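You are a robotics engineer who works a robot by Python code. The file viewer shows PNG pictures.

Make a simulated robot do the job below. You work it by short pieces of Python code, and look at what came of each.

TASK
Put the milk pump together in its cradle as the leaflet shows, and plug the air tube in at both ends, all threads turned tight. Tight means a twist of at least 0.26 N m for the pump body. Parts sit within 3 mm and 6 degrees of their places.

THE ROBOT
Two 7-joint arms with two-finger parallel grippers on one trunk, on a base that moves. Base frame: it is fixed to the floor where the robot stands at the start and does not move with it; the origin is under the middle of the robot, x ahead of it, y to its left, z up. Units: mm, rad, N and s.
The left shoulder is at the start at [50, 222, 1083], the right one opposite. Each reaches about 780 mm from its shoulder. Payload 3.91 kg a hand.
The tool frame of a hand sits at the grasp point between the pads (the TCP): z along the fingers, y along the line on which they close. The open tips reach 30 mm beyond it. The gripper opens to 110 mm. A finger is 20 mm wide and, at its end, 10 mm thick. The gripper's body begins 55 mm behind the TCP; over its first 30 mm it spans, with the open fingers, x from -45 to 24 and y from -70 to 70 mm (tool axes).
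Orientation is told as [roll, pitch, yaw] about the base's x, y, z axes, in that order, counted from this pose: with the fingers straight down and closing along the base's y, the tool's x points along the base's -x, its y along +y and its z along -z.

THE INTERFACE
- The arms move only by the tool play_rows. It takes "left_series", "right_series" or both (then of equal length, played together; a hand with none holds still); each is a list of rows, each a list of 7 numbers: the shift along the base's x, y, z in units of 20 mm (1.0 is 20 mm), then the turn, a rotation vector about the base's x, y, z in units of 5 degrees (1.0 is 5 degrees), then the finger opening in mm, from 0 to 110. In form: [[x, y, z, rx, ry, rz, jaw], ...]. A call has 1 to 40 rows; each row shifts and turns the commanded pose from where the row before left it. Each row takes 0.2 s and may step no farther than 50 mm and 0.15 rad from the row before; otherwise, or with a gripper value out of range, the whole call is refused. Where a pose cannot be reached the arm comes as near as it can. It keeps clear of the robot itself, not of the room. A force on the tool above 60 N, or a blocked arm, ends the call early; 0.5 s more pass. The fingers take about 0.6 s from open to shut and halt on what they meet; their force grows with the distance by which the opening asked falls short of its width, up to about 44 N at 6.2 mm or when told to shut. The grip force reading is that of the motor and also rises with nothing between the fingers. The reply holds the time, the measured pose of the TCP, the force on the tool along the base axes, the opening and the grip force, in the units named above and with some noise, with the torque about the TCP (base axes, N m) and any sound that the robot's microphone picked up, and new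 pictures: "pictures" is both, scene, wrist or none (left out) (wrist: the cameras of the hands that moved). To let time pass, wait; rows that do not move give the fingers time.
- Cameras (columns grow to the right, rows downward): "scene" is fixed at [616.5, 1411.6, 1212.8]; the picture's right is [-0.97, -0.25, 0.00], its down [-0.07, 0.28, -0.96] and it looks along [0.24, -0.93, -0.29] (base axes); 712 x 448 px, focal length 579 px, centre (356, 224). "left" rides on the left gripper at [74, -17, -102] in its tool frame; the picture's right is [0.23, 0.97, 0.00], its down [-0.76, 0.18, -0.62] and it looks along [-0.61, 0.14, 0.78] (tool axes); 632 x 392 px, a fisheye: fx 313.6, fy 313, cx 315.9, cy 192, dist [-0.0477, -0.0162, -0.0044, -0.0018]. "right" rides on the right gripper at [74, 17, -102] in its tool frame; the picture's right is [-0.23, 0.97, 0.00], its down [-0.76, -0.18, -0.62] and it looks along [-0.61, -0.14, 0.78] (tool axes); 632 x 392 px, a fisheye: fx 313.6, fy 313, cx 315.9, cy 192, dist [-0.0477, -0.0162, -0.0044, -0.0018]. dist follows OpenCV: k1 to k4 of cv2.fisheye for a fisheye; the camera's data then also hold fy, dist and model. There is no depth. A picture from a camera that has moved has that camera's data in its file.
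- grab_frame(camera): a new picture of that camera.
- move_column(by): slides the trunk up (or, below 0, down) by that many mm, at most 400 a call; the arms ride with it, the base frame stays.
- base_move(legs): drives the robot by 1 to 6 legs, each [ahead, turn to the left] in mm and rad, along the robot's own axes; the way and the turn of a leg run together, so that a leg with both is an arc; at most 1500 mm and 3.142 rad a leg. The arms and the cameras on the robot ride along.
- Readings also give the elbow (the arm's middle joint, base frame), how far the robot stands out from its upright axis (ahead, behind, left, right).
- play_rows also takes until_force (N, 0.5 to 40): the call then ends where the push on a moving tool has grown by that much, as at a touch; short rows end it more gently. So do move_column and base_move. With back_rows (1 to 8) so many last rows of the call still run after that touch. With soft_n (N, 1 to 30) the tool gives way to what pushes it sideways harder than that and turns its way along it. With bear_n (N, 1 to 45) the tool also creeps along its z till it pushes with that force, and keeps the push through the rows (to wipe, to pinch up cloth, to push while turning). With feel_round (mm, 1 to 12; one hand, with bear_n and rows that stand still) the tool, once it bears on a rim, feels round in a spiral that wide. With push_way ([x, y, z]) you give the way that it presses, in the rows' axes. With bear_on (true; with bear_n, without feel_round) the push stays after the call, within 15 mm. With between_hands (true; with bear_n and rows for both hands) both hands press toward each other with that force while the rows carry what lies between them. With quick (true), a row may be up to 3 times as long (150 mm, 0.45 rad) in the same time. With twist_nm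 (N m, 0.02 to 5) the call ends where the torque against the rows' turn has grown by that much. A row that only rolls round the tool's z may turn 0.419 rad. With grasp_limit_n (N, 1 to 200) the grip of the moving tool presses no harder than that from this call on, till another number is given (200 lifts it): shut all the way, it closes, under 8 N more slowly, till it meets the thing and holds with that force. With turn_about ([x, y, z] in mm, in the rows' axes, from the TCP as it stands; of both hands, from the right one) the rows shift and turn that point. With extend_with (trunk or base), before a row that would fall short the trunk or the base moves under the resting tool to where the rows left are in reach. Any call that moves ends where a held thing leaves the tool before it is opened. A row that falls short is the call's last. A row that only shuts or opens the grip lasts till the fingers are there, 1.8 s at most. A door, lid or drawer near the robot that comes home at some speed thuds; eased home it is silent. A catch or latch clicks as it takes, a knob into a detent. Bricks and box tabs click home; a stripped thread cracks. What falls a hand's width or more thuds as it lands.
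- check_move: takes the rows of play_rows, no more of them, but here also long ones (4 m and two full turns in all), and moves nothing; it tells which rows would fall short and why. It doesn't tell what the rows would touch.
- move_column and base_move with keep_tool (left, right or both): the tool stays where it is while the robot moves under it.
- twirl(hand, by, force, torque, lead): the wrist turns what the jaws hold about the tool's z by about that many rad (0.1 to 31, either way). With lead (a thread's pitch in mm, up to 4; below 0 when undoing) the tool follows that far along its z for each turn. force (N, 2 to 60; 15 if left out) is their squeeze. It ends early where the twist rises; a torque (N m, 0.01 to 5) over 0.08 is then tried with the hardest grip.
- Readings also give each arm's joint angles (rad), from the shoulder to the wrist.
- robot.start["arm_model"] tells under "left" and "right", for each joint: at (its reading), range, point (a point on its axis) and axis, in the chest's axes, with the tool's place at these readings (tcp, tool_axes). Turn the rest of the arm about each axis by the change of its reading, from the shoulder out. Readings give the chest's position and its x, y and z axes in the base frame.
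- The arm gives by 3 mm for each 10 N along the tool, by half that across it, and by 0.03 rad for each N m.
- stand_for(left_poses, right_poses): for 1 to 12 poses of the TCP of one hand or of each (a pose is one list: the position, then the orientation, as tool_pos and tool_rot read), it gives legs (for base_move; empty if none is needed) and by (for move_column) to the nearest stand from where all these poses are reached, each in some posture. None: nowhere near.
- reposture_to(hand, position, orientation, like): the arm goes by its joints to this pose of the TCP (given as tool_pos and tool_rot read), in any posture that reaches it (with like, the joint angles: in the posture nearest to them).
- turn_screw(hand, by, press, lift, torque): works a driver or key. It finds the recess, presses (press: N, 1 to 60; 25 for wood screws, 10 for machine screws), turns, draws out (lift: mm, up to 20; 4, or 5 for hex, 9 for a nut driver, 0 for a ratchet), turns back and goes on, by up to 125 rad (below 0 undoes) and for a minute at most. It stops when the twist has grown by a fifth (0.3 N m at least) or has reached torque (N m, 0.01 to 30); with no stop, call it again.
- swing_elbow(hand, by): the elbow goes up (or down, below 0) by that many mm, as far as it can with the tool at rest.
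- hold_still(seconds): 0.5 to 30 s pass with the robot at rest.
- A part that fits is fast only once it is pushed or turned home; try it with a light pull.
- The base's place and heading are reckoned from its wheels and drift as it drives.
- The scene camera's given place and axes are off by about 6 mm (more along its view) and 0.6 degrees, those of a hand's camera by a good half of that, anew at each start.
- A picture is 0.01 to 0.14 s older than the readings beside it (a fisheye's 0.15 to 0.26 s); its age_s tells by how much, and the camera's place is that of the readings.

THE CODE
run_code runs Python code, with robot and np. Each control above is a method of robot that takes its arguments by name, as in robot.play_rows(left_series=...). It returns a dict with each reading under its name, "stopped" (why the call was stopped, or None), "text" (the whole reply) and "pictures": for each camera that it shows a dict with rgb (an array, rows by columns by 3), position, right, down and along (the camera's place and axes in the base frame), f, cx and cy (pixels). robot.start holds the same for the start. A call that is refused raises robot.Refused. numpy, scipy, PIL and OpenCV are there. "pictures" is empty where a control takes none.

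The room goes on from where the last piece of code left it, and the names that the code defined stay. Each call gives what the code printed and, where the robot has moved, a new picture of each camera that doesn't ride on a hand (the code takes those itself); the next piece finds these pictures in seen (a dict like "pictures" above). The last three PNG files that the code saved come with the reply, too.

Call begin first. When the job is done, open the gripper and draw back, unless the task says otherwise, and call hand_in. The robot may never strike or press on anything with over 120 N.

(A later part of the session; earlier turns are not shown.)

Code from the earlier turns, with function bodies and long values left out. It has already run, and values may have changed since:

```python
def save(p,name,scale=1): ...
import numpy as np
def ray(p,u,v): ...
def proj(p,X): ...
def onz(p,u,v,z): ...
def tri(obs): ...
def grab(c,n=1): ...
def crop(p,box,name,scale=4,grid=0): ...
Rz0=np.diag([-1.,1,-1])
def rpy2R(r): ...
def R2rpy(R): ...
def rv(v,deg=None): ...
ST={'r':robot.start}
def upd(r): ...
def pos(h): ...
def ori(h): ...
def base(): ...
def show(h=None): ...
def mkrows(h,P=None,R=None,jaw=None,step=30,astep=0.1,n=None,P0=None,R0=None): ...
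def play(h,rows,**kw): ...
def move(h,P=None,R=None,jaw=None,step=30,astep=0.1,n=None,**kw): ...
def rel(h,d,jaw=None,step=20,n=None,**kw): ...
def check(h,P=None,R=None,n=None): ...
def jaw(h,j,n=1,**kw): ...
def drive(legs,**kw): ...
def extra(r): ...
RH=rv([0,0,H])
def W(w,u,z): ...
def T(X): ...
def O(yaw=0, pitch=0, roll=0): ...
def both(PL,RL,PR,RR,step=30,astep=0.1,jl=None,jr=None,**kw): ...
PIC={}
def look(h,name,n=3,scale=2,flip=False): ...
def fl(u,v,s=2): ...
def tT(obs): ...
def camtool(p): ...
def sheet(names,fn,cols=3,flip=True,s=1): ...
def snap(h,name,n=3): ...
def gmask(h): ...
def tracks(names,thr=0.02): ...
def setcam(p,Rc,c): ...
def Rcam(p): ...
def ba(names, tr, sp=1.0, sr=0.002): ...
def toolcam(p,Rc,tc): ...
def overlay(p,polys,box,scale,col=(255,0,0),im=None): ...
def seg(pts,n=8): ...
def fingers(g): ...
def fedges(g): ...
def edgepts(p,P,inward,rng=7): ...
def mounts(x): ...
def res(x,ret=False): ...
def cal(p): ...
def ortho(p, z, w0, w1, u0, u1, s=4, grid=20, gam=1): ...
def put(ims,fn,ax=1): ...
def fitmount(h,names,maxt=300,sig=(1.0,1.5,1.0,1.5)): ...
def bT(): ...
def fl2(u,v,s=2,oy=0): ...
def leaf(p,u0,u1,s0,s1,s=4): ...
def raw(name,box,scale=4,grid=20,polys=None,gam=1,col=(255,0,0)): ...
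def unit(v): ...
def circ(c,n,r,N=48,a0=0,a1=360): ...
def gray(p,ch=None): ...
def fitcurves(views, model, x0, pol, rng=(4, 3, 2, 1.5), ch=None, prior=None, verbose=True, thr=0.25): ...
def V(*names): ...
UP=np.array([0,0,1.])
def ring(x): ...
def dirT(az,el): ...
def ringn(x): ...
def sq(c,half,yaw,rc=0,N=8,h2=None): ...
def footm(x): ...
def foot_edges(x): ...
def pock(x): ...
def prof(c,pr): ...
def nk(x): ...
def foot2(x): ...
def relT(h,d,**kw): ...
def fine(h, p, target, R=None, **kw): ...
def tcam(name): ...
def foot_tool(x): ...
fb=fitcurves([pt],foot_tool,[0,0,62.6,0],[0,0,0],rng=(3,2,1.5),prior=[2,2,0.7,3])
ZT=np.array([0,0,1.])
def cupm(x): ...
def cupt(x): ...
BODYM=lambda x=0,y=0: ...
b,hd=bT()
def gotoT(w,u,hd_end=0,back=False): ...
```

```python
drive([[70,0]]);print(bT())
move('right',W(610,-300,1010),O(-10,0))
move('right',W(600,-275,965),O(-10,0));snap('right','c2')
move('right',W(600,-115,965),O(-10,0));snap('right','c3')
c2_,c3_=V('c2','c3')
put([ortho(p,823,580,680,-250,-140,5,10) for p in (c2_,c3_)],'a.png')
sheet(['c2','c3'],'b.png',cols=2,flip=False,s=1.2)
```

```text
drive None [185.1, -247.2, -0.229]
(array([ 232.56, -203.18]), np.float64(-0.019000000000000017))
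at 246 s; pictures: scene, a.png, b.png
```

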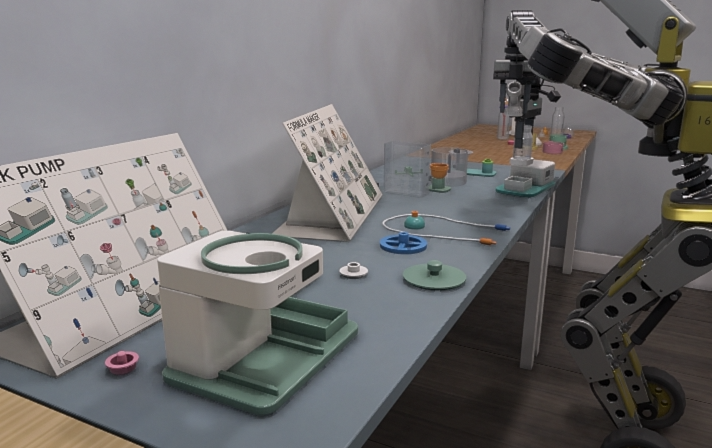

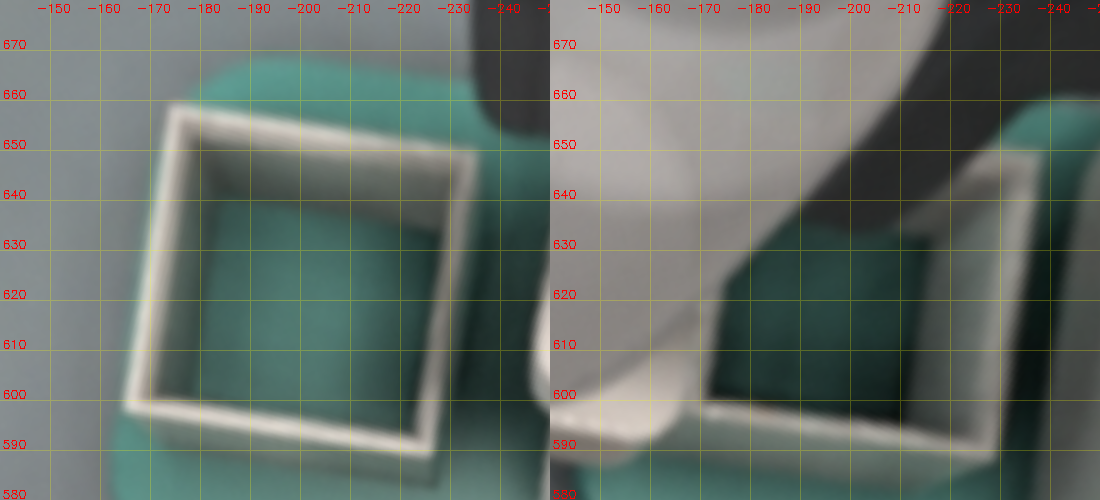

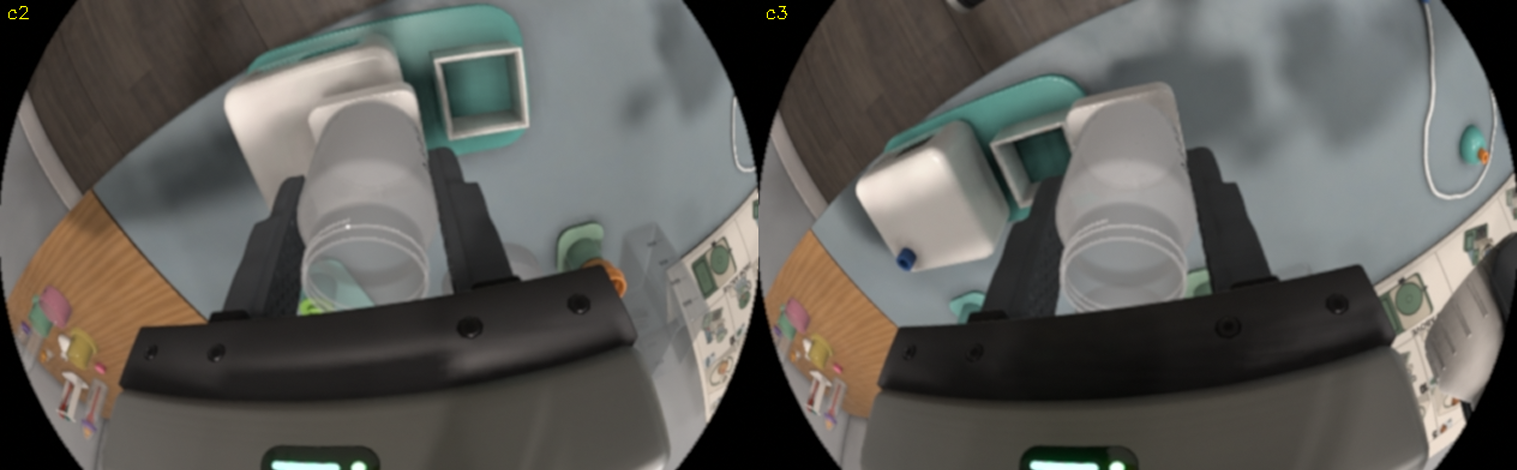

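```python
move('left',W(600,130,1070),O(100,0))
def pock2(x): return [sq(x[:3],31,x[3],0.5)]
pk=fitcurves([c2_,c3_],pock2,[624,-201.5,825,-9],[-1],rng=(3,2,1.5))
move('right',W(pk[0],pk[1],965),O(pk[3],0))
move('right',W(pk[0],pk[1],920),O(pk[3],0));p=cal(snap('right','c4'));print(T(p['tp2']))
pt=tcam('c4');fb=fitcurves([pt],foot_tool,fb,[0,0,0],rng=(3,2,1.5),prior=[2,2,0.7,3])
put(raw(p,(220,20,400,180),6,polys=pock2(pk)+[sq([pk[0],pk[1],792],31,pk[3],.5)]),'a.png')
```

```text
fit [ 622.51 -200.64  825.79   -8.71] med 0.38 n 74
[ 622.78 -200.27  921.09]
fit [-0.64 -0.27 63.65  0.18] med 0.13 n 27
at 250 s; pictures: scene, a.png
```

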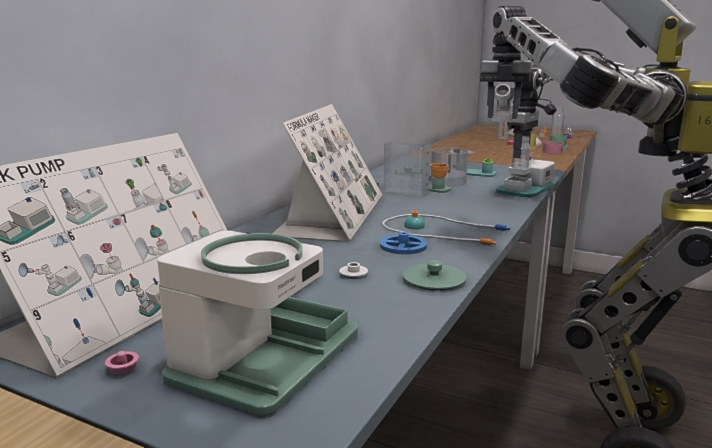

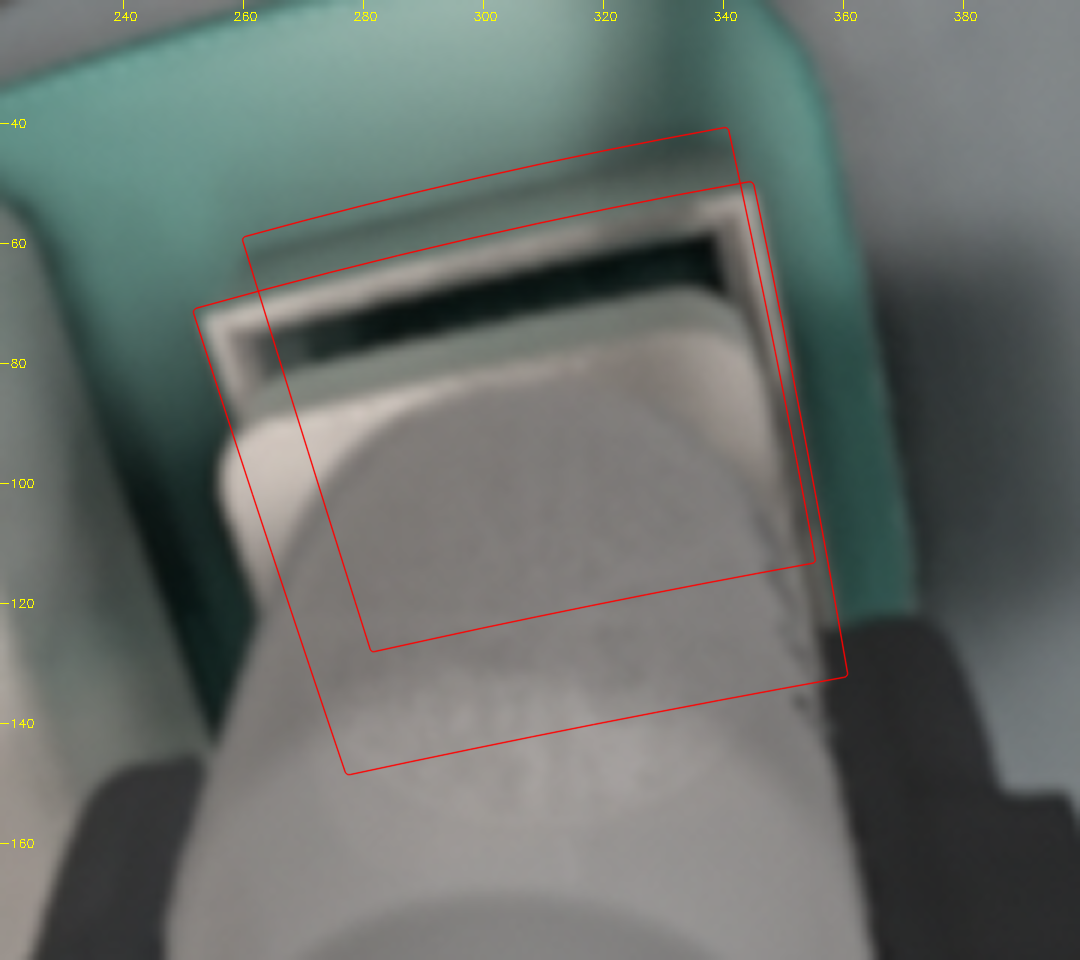

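```python
def meanF(h,t=0.8):
    r=upd(robot.hold_still(seconds=t)); return T(np.array(r[h+'_mean force']))
relT('right',(-0.2,0.6,-8))
print(meanF('right'))
r=relT('right',(0,0,-24),step=2,until_force=4); show('right'); print(T(pos('right')),meanF('right'))
p=cal(snap('right','c5'));put(raw(p,(220,20,400,180),6,polys=pock2(pk)),'a.png')
```

```text
[ 0.23  0.07 -0.45]
STOP: stopped in row 10 (right hand): the force on the tool changed by as much as was asked; the commanded pose now lies on the row's line, as far along as the tool got
right pos [568.0, -326.5, 898.0] rot [0.004, 0.001, -0.363] F [1.5, -2.6, 0.7] T [-0.14, -0.05, 0.03] gap 48.9 gf 28.3 q [1.747, 0.243, -1.765, 1.735, -1.424, 1.395, -1.538] elb [459.2, -586.5, 1135.2]
  stopped: stopped in row 10 (right hand): the force on the tool changed by as much as was asked; the commanded pose now lies on the row's line, as far along as the tool got | base [185.5, -247.4, -0.229] chest z 1086.9 out [437.0, 293.0, 559.0, 329.0] t 253.9
[ 623.58 -200.92  898.  ] [ 2.3  -1.45  0.63]
at 255 s; pictures: scene, a.png
```

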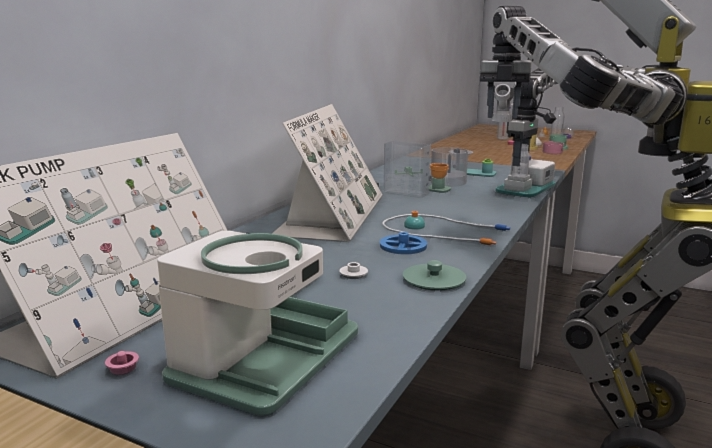

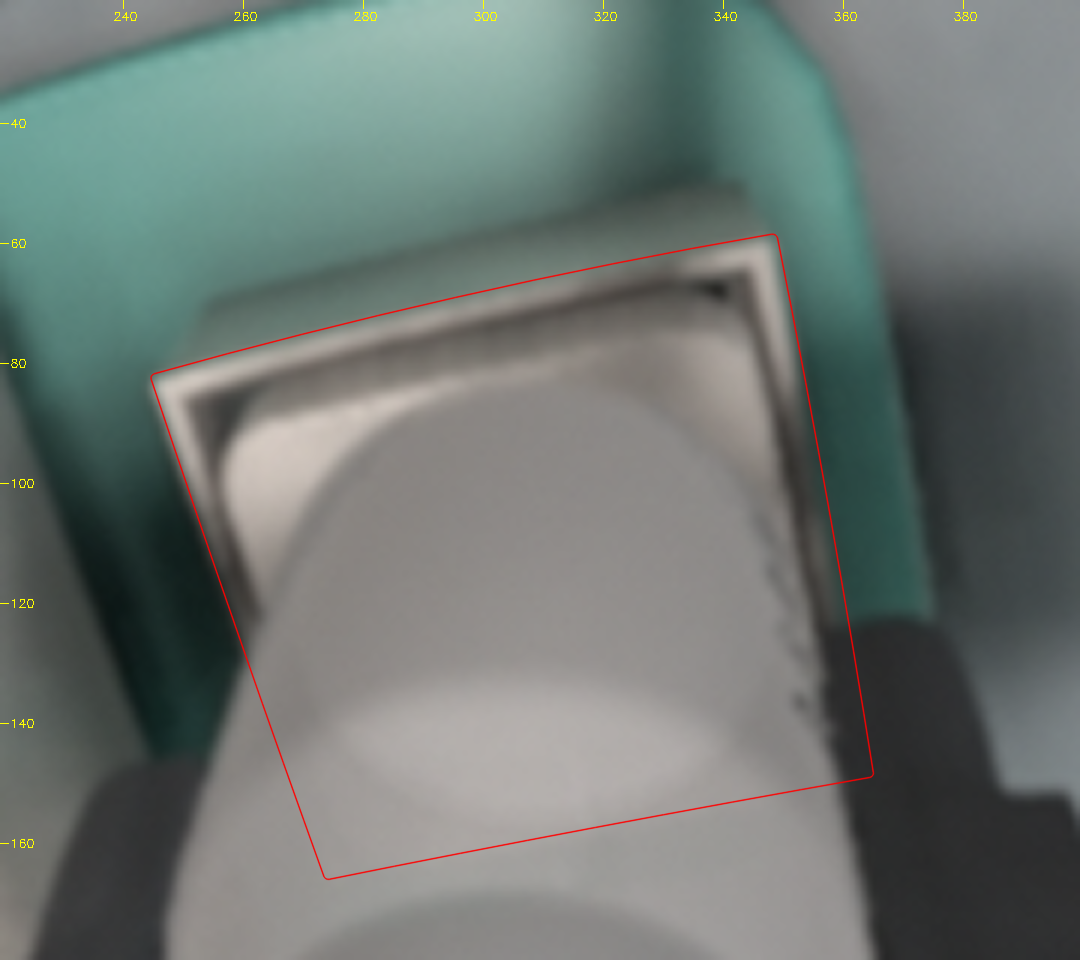

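```python
def ease(h,dirT_,depth,step=3,fmax=5,gain=0.2,verbose=True,F0=None):
    d=unit(dirT_);done=0;F=meanF(h,0.6)-(0 if F0 is None else F0)
    while done<depth-1e-6:
        lat=F-(F@d)*d; lat=np.where(np.linalg.norm(lat)>0.7,lat,0)*gain
        if np.linalg.norm(lat)>0.8: lat*=0.8/np.linalg.norm(lat)
        s=min(step,depth-done)
        r=relT(h,d*s+lat,n=2);done+=s
        F=meanF(h,0.6)-(0 if F0 is None else F0)
        if verbose: print(round(done,1),T(pos(h)),'F',F,'Tq',T(ST['r'][h+'_wrist_torque']),[l for l in r['text'].split('\n') if 'sound' in l or 'heard' in l])
        if -F@d>fmax or r['stopped']: break
    return F
ease('right',(0,0,-1),36,3,4)
p=cal(snap('right','c6'));put(raw(p,(220,20,400,180),6,polys=pock2(pk)),'a.png')
```

```text
3 [ 623.62 -200.61  893.4 ] F [ 1.59 -1.96  0.57] Tq [-0.14 -0.12  0.05] []
6 [ 624.46 -200.73  891.5 ] F [ 0.85 -0.93 -0.01] Tq [-0.07 -0.05  0.1 ] []
9 [ 623.33 -200.67  888.  ] F [ 0.12 -0.21 -0.27] Tq [-0.05 -0.02  0.  ] []
12 [ 623.58 -200.92  885.7 ] F [ 0.15  0.06 -0.49] Tq [ 0.   -0.01  0.02] []
15 [ 623.41 -201.06  882.9 ] F [ 0.13 -0.35 -0.53] Tq [-0.    0.01  0.02] []
18 [ 623.58 -200.92  878.5 ] F [-0.31  0.09 -0.24] Tq [ 0.    0.03 -0.03] []
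21 [ 622.76 -200.89  876.4 ] F [ 1.2  -1.63 -0.03] Tq [-0.11 -0.07  0.06] []
24 [ 622.79 -200.07  873.2 ] F [ 0.54 -0.76 -0.34] Tq [-0.06 -0.01  0.01] []
27 [ 623.65 -201.22  871.8 ] F [-0.89  0.38  3.5 ] Tq [-0.03  0.01  0.02] []
30 [ 623.68 -200.9   871.7 ] F [-0.55 -0.32  8.65] Tq [-0.18  0.05  0.  ] []
at 270 s; pictures: scene, a.png
```

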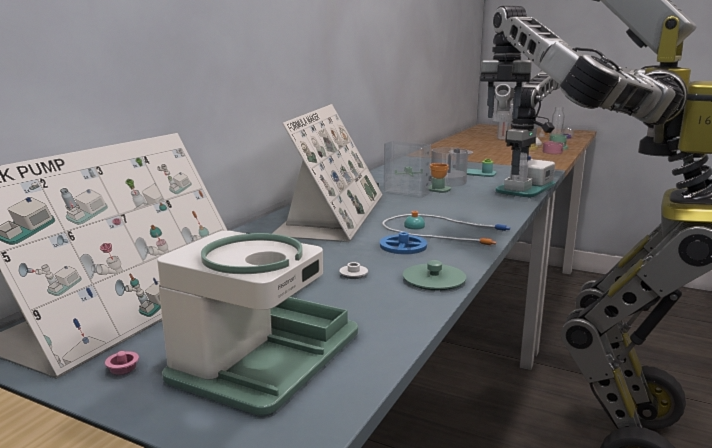

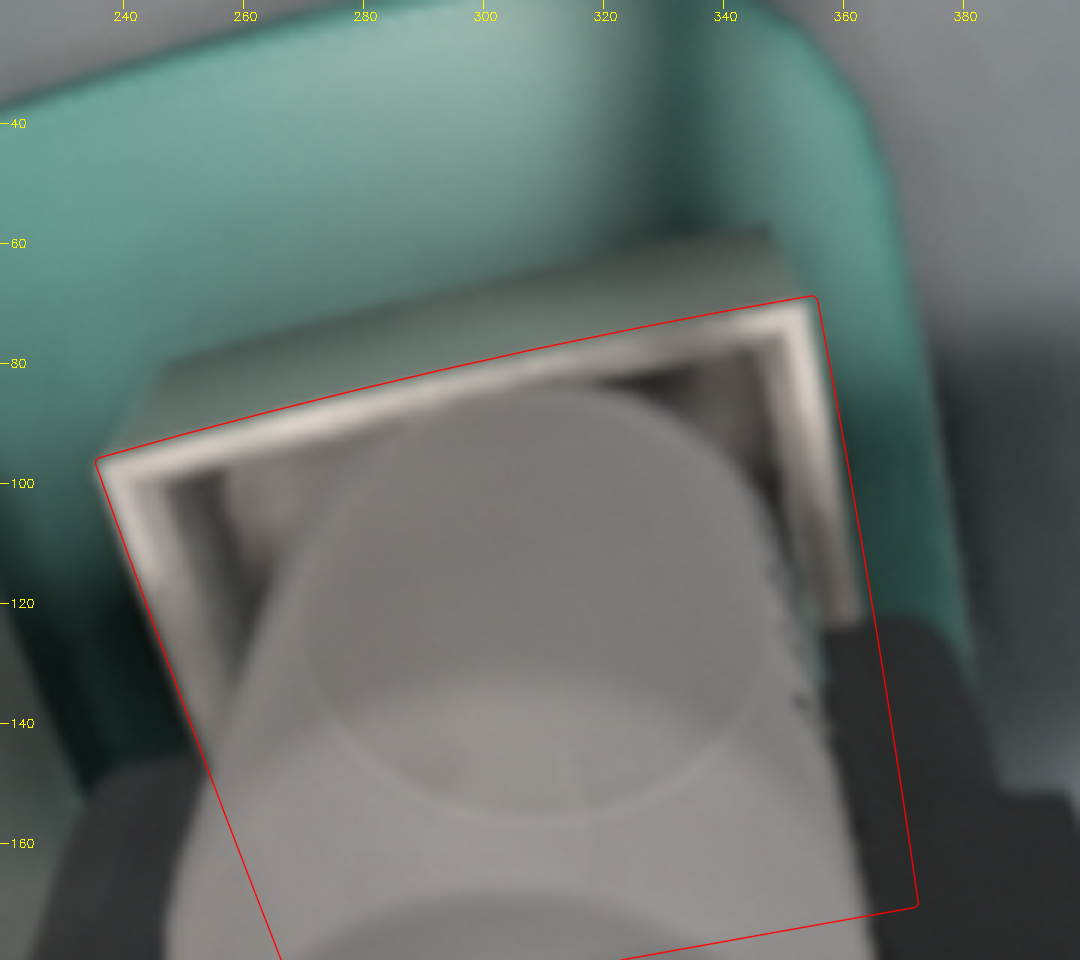

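```python
relT('right',(0,0,2));print(meanF('right'))
jaw('right',62,4)
relT('right',(0,0,80),step=10,until_force=4)
p=cal(snap('right','c7'));print(T(p['tp2']))
Pk=np.array([623.6,-200.9])
put(raw(p,(220,20,400,200),5,polys=pock2(pk)+prof(Pk,[(899.5,17.5),(872,24.8)])),'a.png')
jaw('right',90,1)
move('right',W(660,-300,980),O(-10,0))
move('right',W(740,-415,930),O(0,8));snap('right','v0')
move('right',W(770,-450,930),O(-70,0));snap('right','v1')
show('right')
put([raw(k,(170,0,450,260),3) for k in('v0','v1')],'b.png')
```

```text
[-0.19 -0.43  4.46]
[ 623.38 -202.07  947.85]
right pos [660.3, -601.4, 927.8] rot [0.002, -0.003, -1.431] F [0.1, -0.4, -0.2] T [0.0, 0.03, -0.01] gap 90.2 gf 0.0 q [1.761, 0.663, -1.782, 1.29, -1.405, 1.522, -1.328] elb [386.0, -688.8, 1129.2]
  stopped: None | base [185.5, -247.3, -0.229] chest z 1085.7 out [602.0, 293.0, 559.0, 458.0] t 285.2
at 285 s; pictures: scene, a.png, b.png
```

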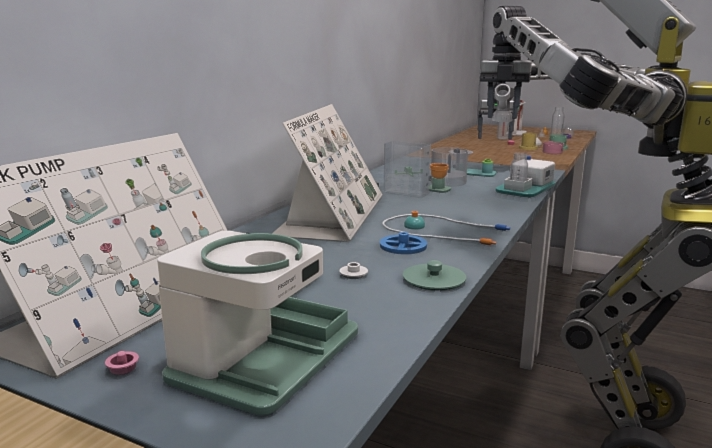

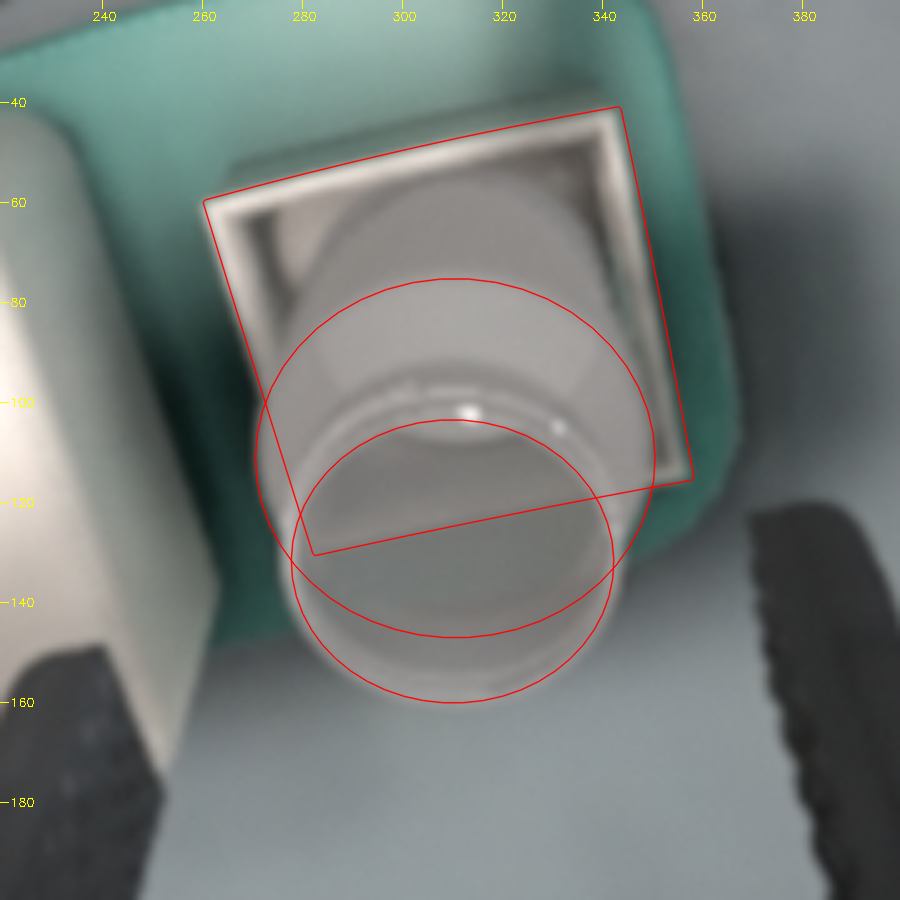

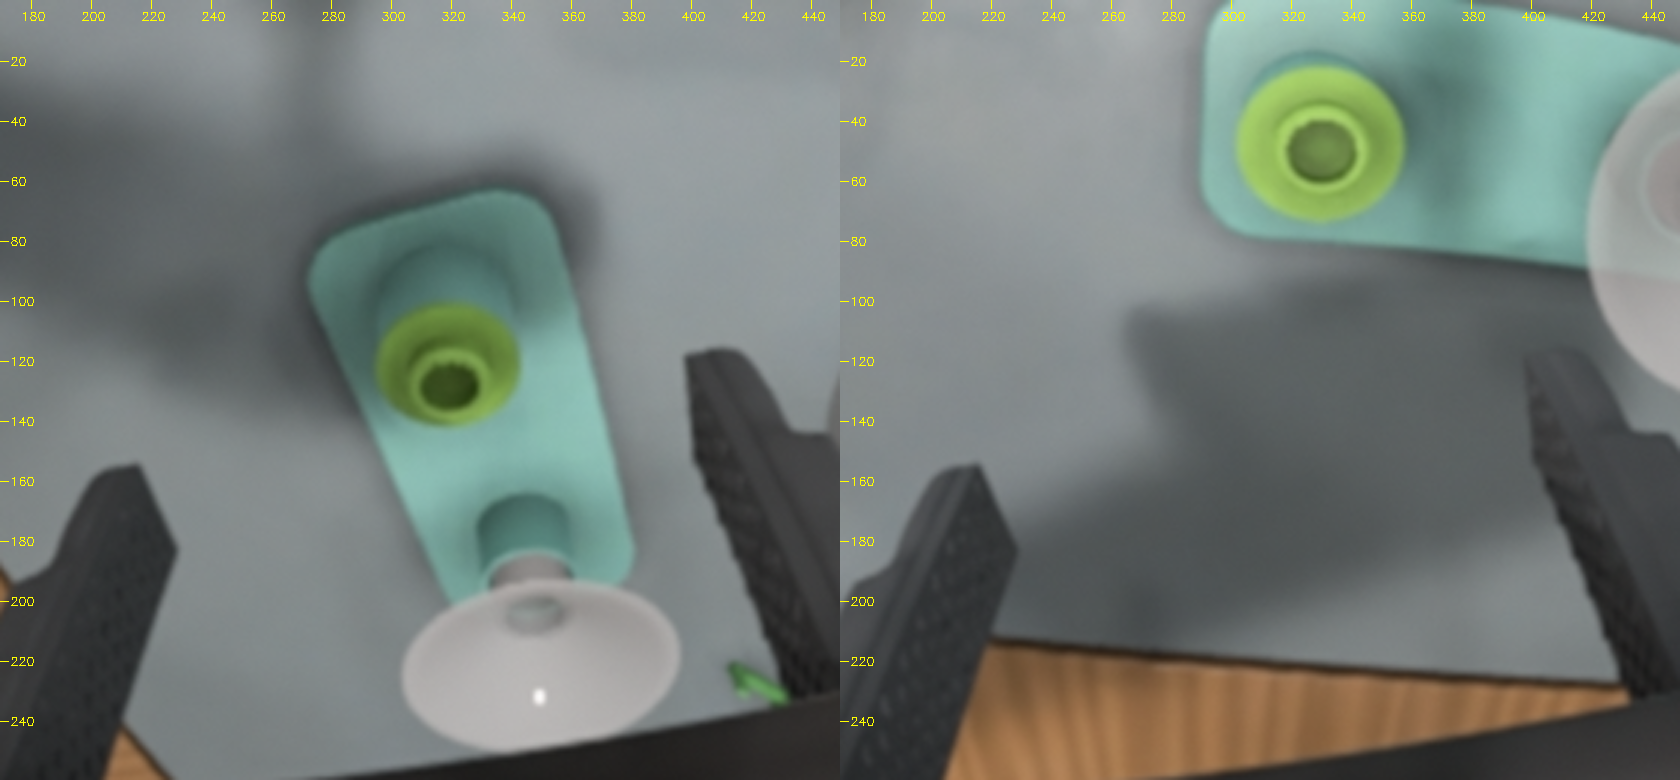

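```python
move('right',W(770,-500,930),O(-20,0))
r=check('right',W(800,-500,865),O(0,0,50))
r=check('right',W(790,-500,880),RH@rv([0,0,1],75)@rv([0,-1,0],40)@Rz0)
r=check('right',W(720,-490,880),RH@rv([0,0,1],35)@rv([0,-1,0],45)@Rz0)
show('right')
v0,v1=V('v0','v1')
k0_=tT([(v0,319.3,128.3),(v1,330,49.7)]);f0_=tT([(v0,319,121),(v1,329.8,47.5)]);print(k0_,f0_)
GR=[0.5,1,-1.5]
def valm(x): return [circ(W(x[0],x[1],x[2]),UP,x[3]),circ(W(x[0],x[1],x[4]),UP,x[5])]
vf=fitcurves([v0,v1],lambda x:[circ(W(*x[:3]),UP,x[3])],[*f0_[0],18],[-1],ch=GR)
vk=fitcurves([v0,v1],lambda x:[circ(W(*x[:3]),UP,x[3])],[*k0_[0],7],[1])
put([raw(p,(270,0,410,260),3,polys=ring(vf)+ring([*vk,9.3])) for p in(v0,v1)],'b.png')
```

```text
right hand would fall short: row 6, 7 (row 6: joint 7 at its end (1 is at the shoulder); short by 4.0 mm and 0.052 rad; another posture of the arm reaches the last pose; with extend_with the robot looks for a place from which the rows are in reach)
right hand would fall short: row 6, 7, 8, 9, 10, 11, 12 (row 6: joint 7 at its end (1 is at the shoulder); short by 4.0 mm and 0.14 rad; another posture of the arm reaches the last pose; with extend_with the robot looks for a place from which the rows are in reach)
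right hand would fall short: row 9 (row 9: joint 7 at its end (1 is at the shoulder); short by 5.0 mm and 0.087 rad; another posture of the arm reaches the last pose; with extend_with the robot looks for a place from which the rows are in reach)
right pos [648.3, -648.5, 929.0] rot [-0.001, -0.002, -0.557] F [0.5, -0.3, -0.4] T [-0.01, -0.02, 0.01] gap 90.2 gf 0.0 q [1.735, 0.754, -1.733, 1.269, -1.445, 1.559, -2.302] elb [365.9, -706.1, 1118.7]
  stopped: None | base [185.5, -247.3, -0.227] chest z 1085.7 out [588.0, 293.0, 559.0, 476.0] t 287.5
(array([ 779.42, -412.7 ,  832.11]), [0.55, 0.55]) (array([ 779.77, -412.95,  821.87]), [0.21, 0.21])
fit [ 779.62 -412.8   823.02   18.46] med 0.2 n 97
fit [ 779.48 -412.57  832.59    7.35] med 0.31 n 98
at 287 s; pictures: scene, b.png
```

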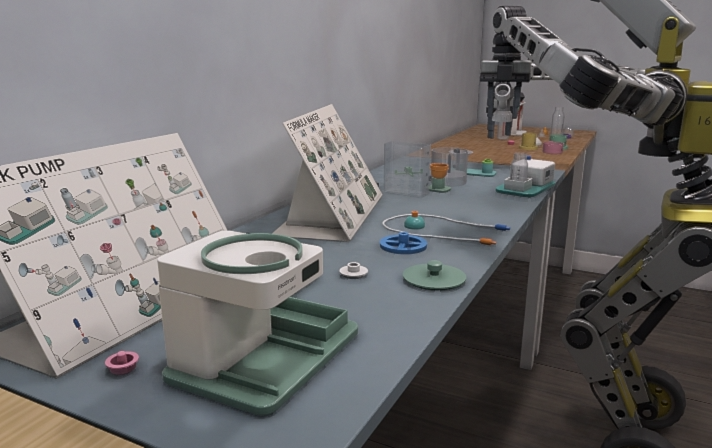

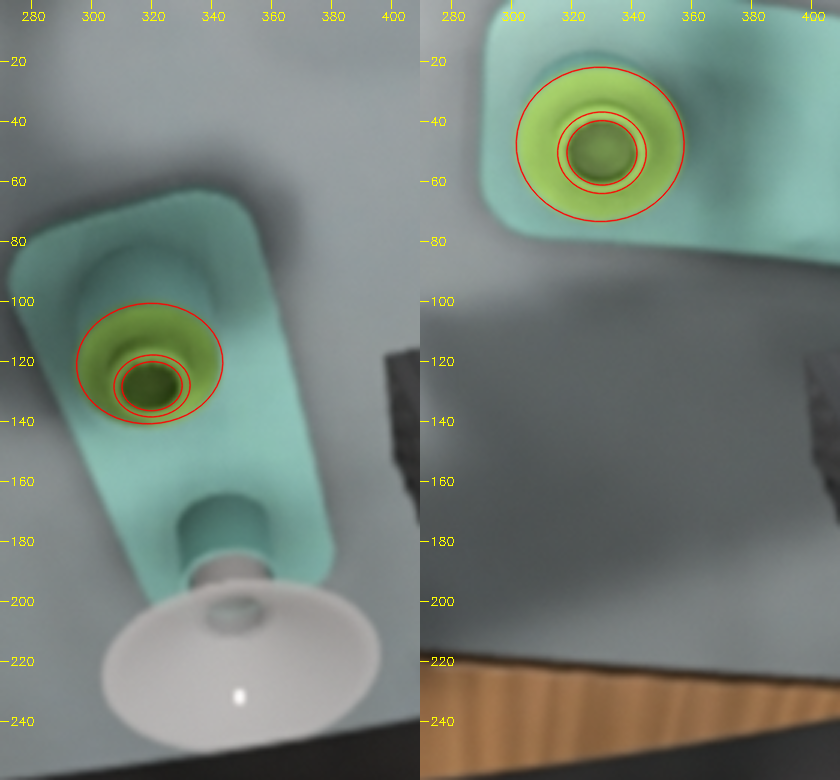

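```python
move('right',W(700,-490,930),O(-10,20))
r=check('right',W(700,-490,862),O(-5,42))
move('right',W(700,-490,862),O(-5,42),step=15,until_force=5);p=cal(snap('right','v2',5))
show('right')
sh0=tT([(v0,349.5,222),(cal(PIC['v1']),472,80)]);print(sh0)
put(raw(p,(280,60,500,260),5,polys=prof(vf,[(823,18.3),(832.6,9.5),(786,17)])),'a.png')
put(raw('v1',(380,0,560,160),4),'b.png')
```

```text
every row is in reach
right pos [581.3, -624.0, 860.3] rot [0.077, -0.727, -0.322] F [-0.4, 0.3, 0.1] T [-0.01, 0.0, 0.03] gap 90.2 gf 0.1 q [1.515, 1.244, -1.84, 2.161, -2.484, 0.958, -1.812] elb [238.1, -765.7, 1076.8]
  stopped: None | base [185.5, -247.3, -0.229] chest z 1090.5 out [499.0, 293.0, 559.0, 563.0] t 293.1
(array([ 870.53, -406.58,  851.51]), [0.83, 0.83])
at 293 s; pictures: scene, a.png, b.png
```

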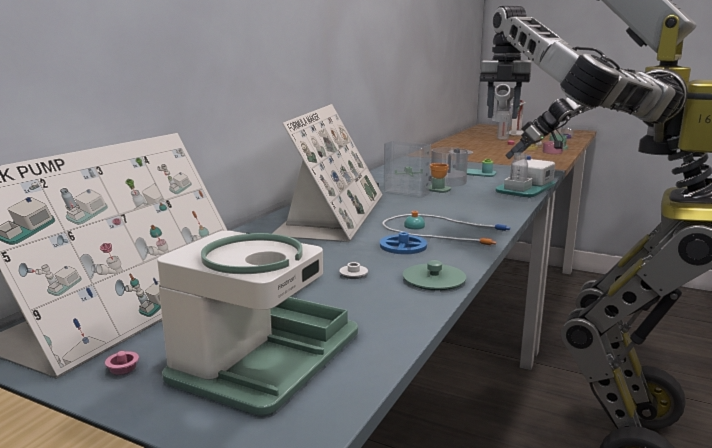

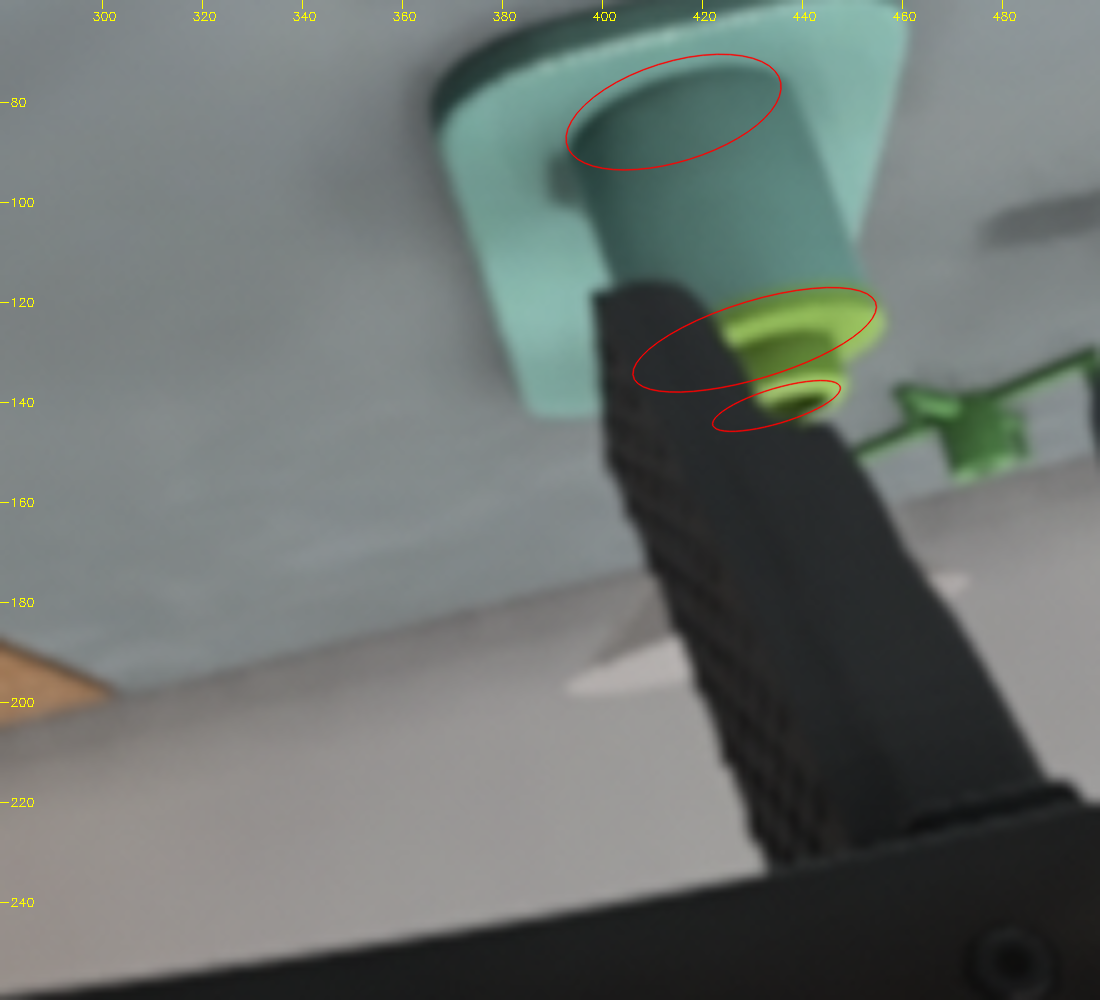

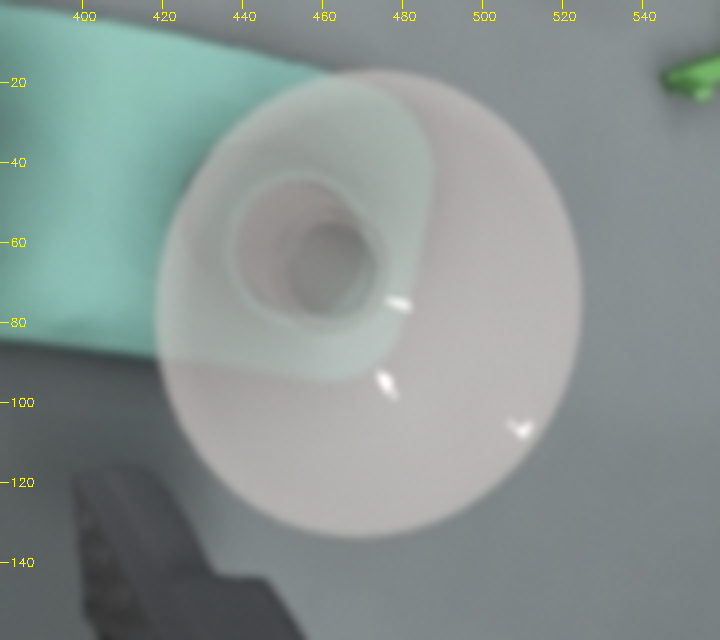

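```python
move('right',W(712,-452,864),O(-5,42),jaw=110,step=10,until_force=4);jaw('right',110,2);p=cal(snap('right','v3',5))
shf=fitcurves(V('v0','v1'),lambda x:[circ(W(*x[:3]),UP,x[3])],[*sh0[0],37],[-1],ch=[1,0,0])
put(raw(p,(280,60,460,240),6,polys=prof(vf,[(823,18.3),(832.6,9.5),(786,17)])+ring(shf)),'a.png')
put(raw(p,(320,130,430,220),10,gam=1.0),'b.png')
```

```text
fit [ 874.58 -405.17  851.16   42.09] med 0.29 n 97
at 296 s; pictures: scene, a.png, b.png
```

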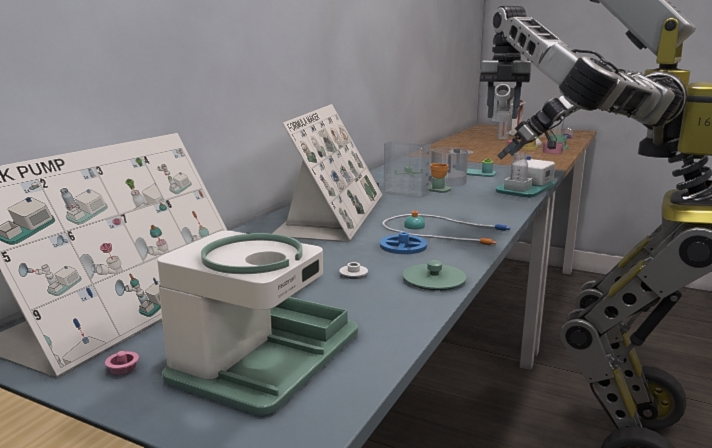

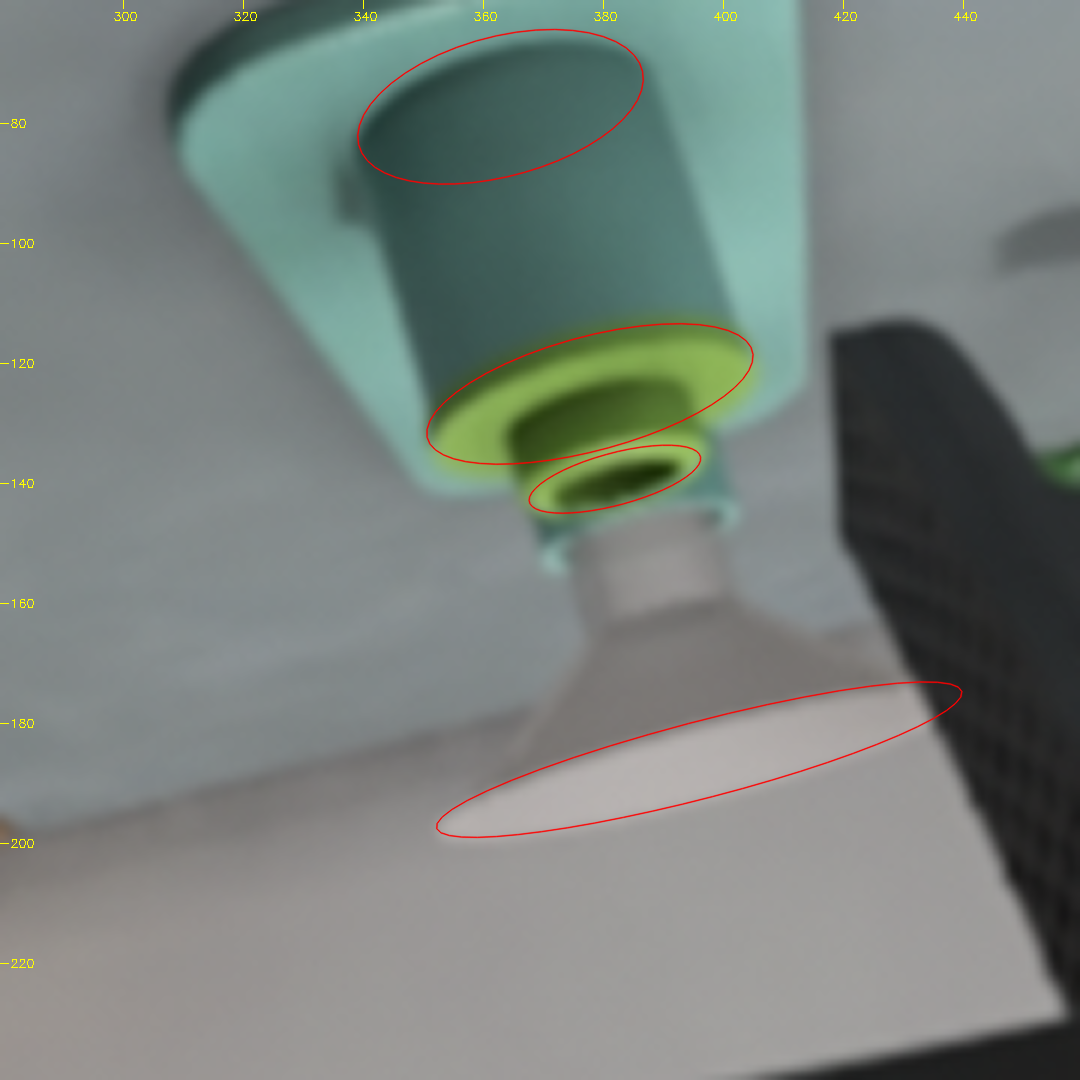

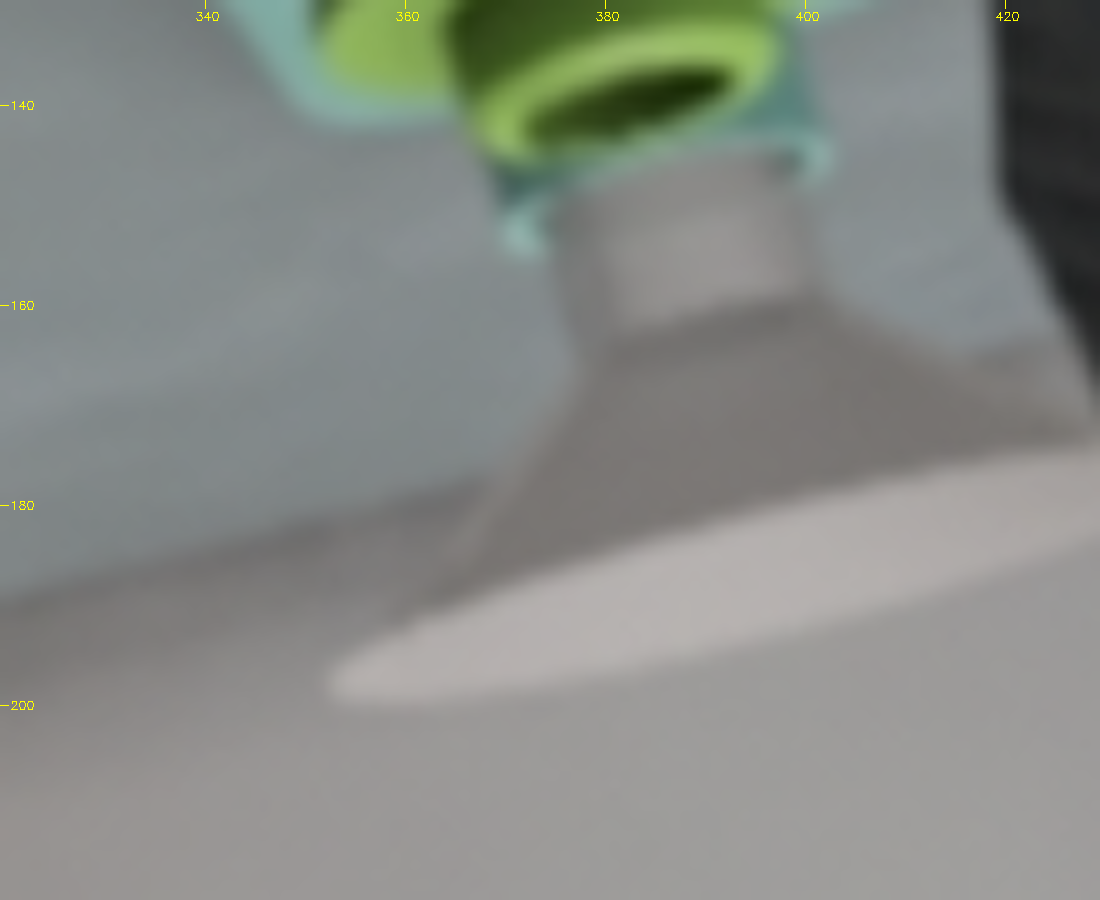

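```python
relT('right',(-10,0,60))
move('right',W(vf[0],vf[1],900),O(-10,0),jaw=30)
move('right',W(vf[0],vf[1],875),O(-10,0));p=cal(snap('right','v4'));print(T(p['tp2']))
def valm(x): return [circ(W(x[0],x[1],823.5),UP,18.4),circ(W(x[0],x[1],832.6),UP,7.3)]
v4=fitcurves([p],lambda x:[circ(W(x[0],x[1],832.6),UP,7.3)],vf[:2],[1])
put(raw(p,(240,60,380,200),6,polys=valm(v4)+prof(v4,[(832.6,10)])),'a.png')
```

```text
[ 779.92 -412.47  873.46]
fit [ 780.53 -412.49] med 0.2 n 49
at 301 s; pictures: scene, a.png
```

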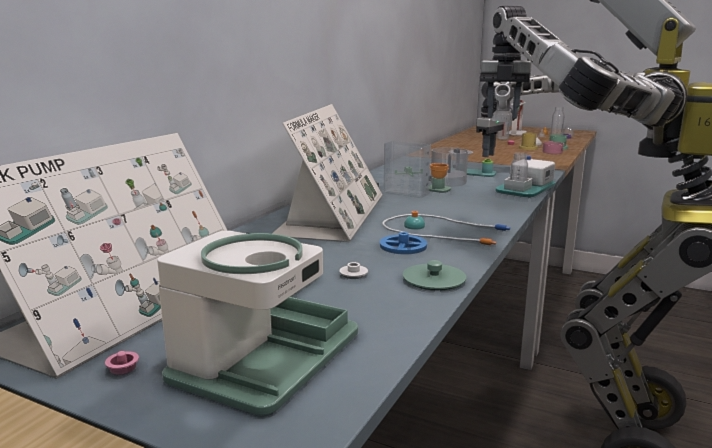

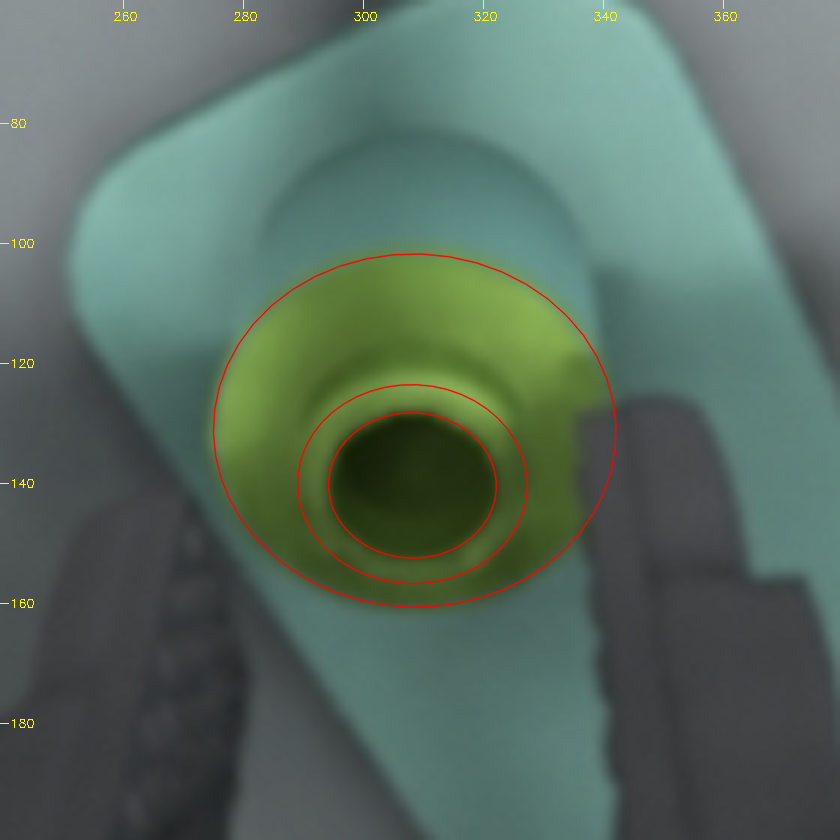

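```python
relT('right',(0.2,0,-12),step=4,until_force=3)
r=relT('right',(0,0,-10),step=0.7,until_force=2);print(T(pos('right')),meanF('right'))
p=cal(snap('right','v5'));print(T(p['tp2']))
v5=fitcurves([p],lambda x:[circ(W(x[0],x[1],832.6),UP,7.3)],vf[:2],[1])
put(raw(p,(240,60,380,200),6,polys=valm(v5)+prof(v5,[(832.6,10)])),'a.png')
```

```text
STOP: stopped in row 13 (right hand): the force on the tool changed by as much as was asked; the commanded pose now lies on the row's line, as far along as the tool got
[ 779.08 -410.92  854.2 ] [-0.44 -0.    0.4 ]
[ 778.58 -411.28  854.39]
fit [ 780.16 -411.36] med 0.22 n 49
at 307 s; pictures: scene, a.png
```

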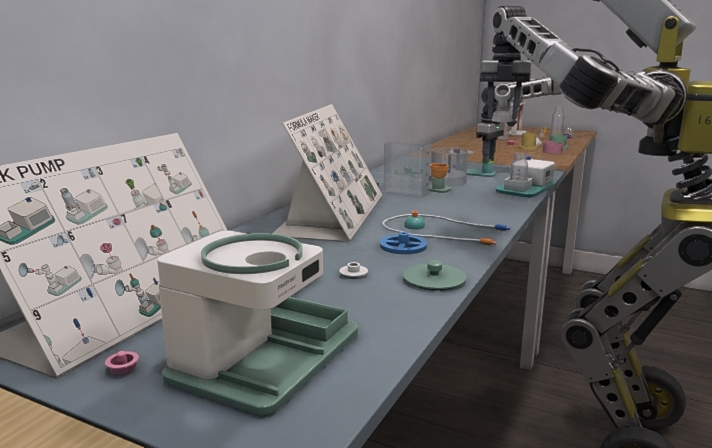

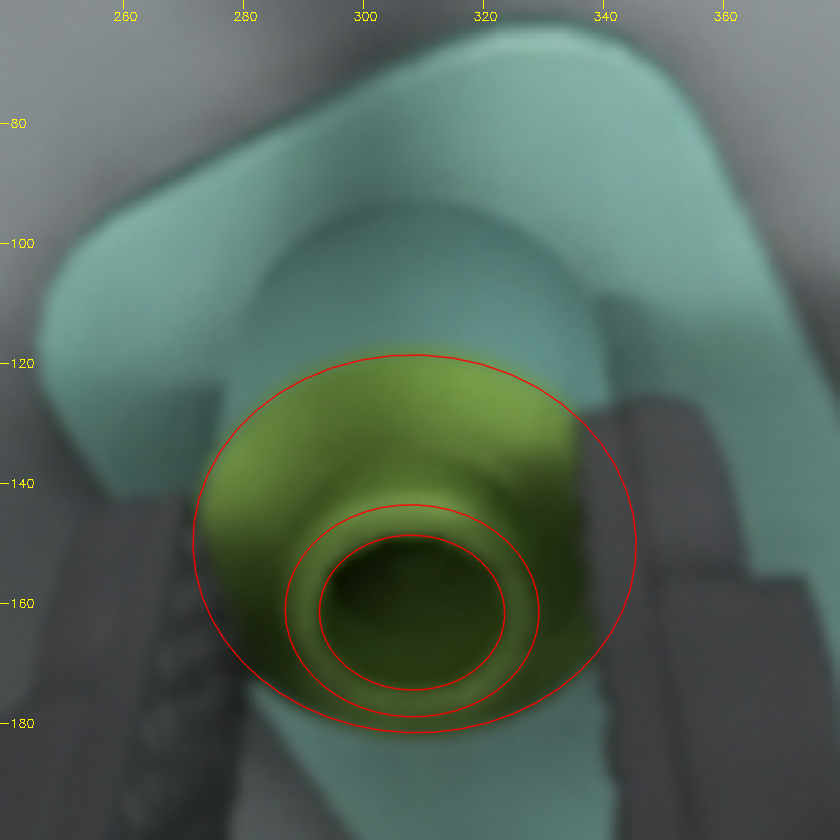

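```python
relT('right',(0.9,0,0.6))
jaw('right',24,2)
jaw('right',0,1,grasp_limit_n=20);jaw('right',0,3);show('right')
relT('right',(0,0,12),step=3,until_force=6);print(meanF('right'))
relT('right',(0,0,40),step=5,until_force=6);relT('right',(0,0,50),step=20)
snap('right','v6');pt=tcam('v6')
vt=fitcurves([pt],lambda x:[circ([x[0],x[1],x[2]],ZT,7.3)],[0,0,22.3],[1],prior=[3,3,0.5])
put(raw(pt,(240,60,380,200),6,polys=[circ(vt,ZT,7.3),circ(vt,ZT,10),circ(vt+[0,0,9.1],ZT,18.4)]),'a.png')
show('right')
```

```text
right pos [676.4, -564.3, 854.3] rot [0.001, -0.002, -0.382] F [-0.2, 0.2, -0.4] T [0.0, 0.02, 0.0] gap 19.8 gf 16.2 q [1.602, 0.565, -1.772, 1.243, -1.485, 1.403, -2.316] elb [409.3, -668.3, 1087.8]
  stopped: None | base [185.5, -247.3, -0.229] chest z 1086.5 out [595.0, 293.0, 559.0, 433.0] t 309.4
[-0.17  0.27 -0.19]
fit [-0.54  0.21 20.25] med 0.15 n 42
right pos [675.1, -567.7, 956.8] rot [0.001, -0.002, -0.382] F [1.1, 0.0, 0.9] T [0.0, -0.05, -0.02] gap 19.8 gf 16.0 q [1.761, 0.565, -1.696, 1.229, -1.412, 1.6, -2.33] elb [406.0, -668.4, 1132.6]
  stopped: None | base [185.5, -247.3, -0.229] chest z 1086.5 out [596.0, 293.0, 559.0, 431.0] t 315.3
at 315 s; pictures: scene, a.png
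```

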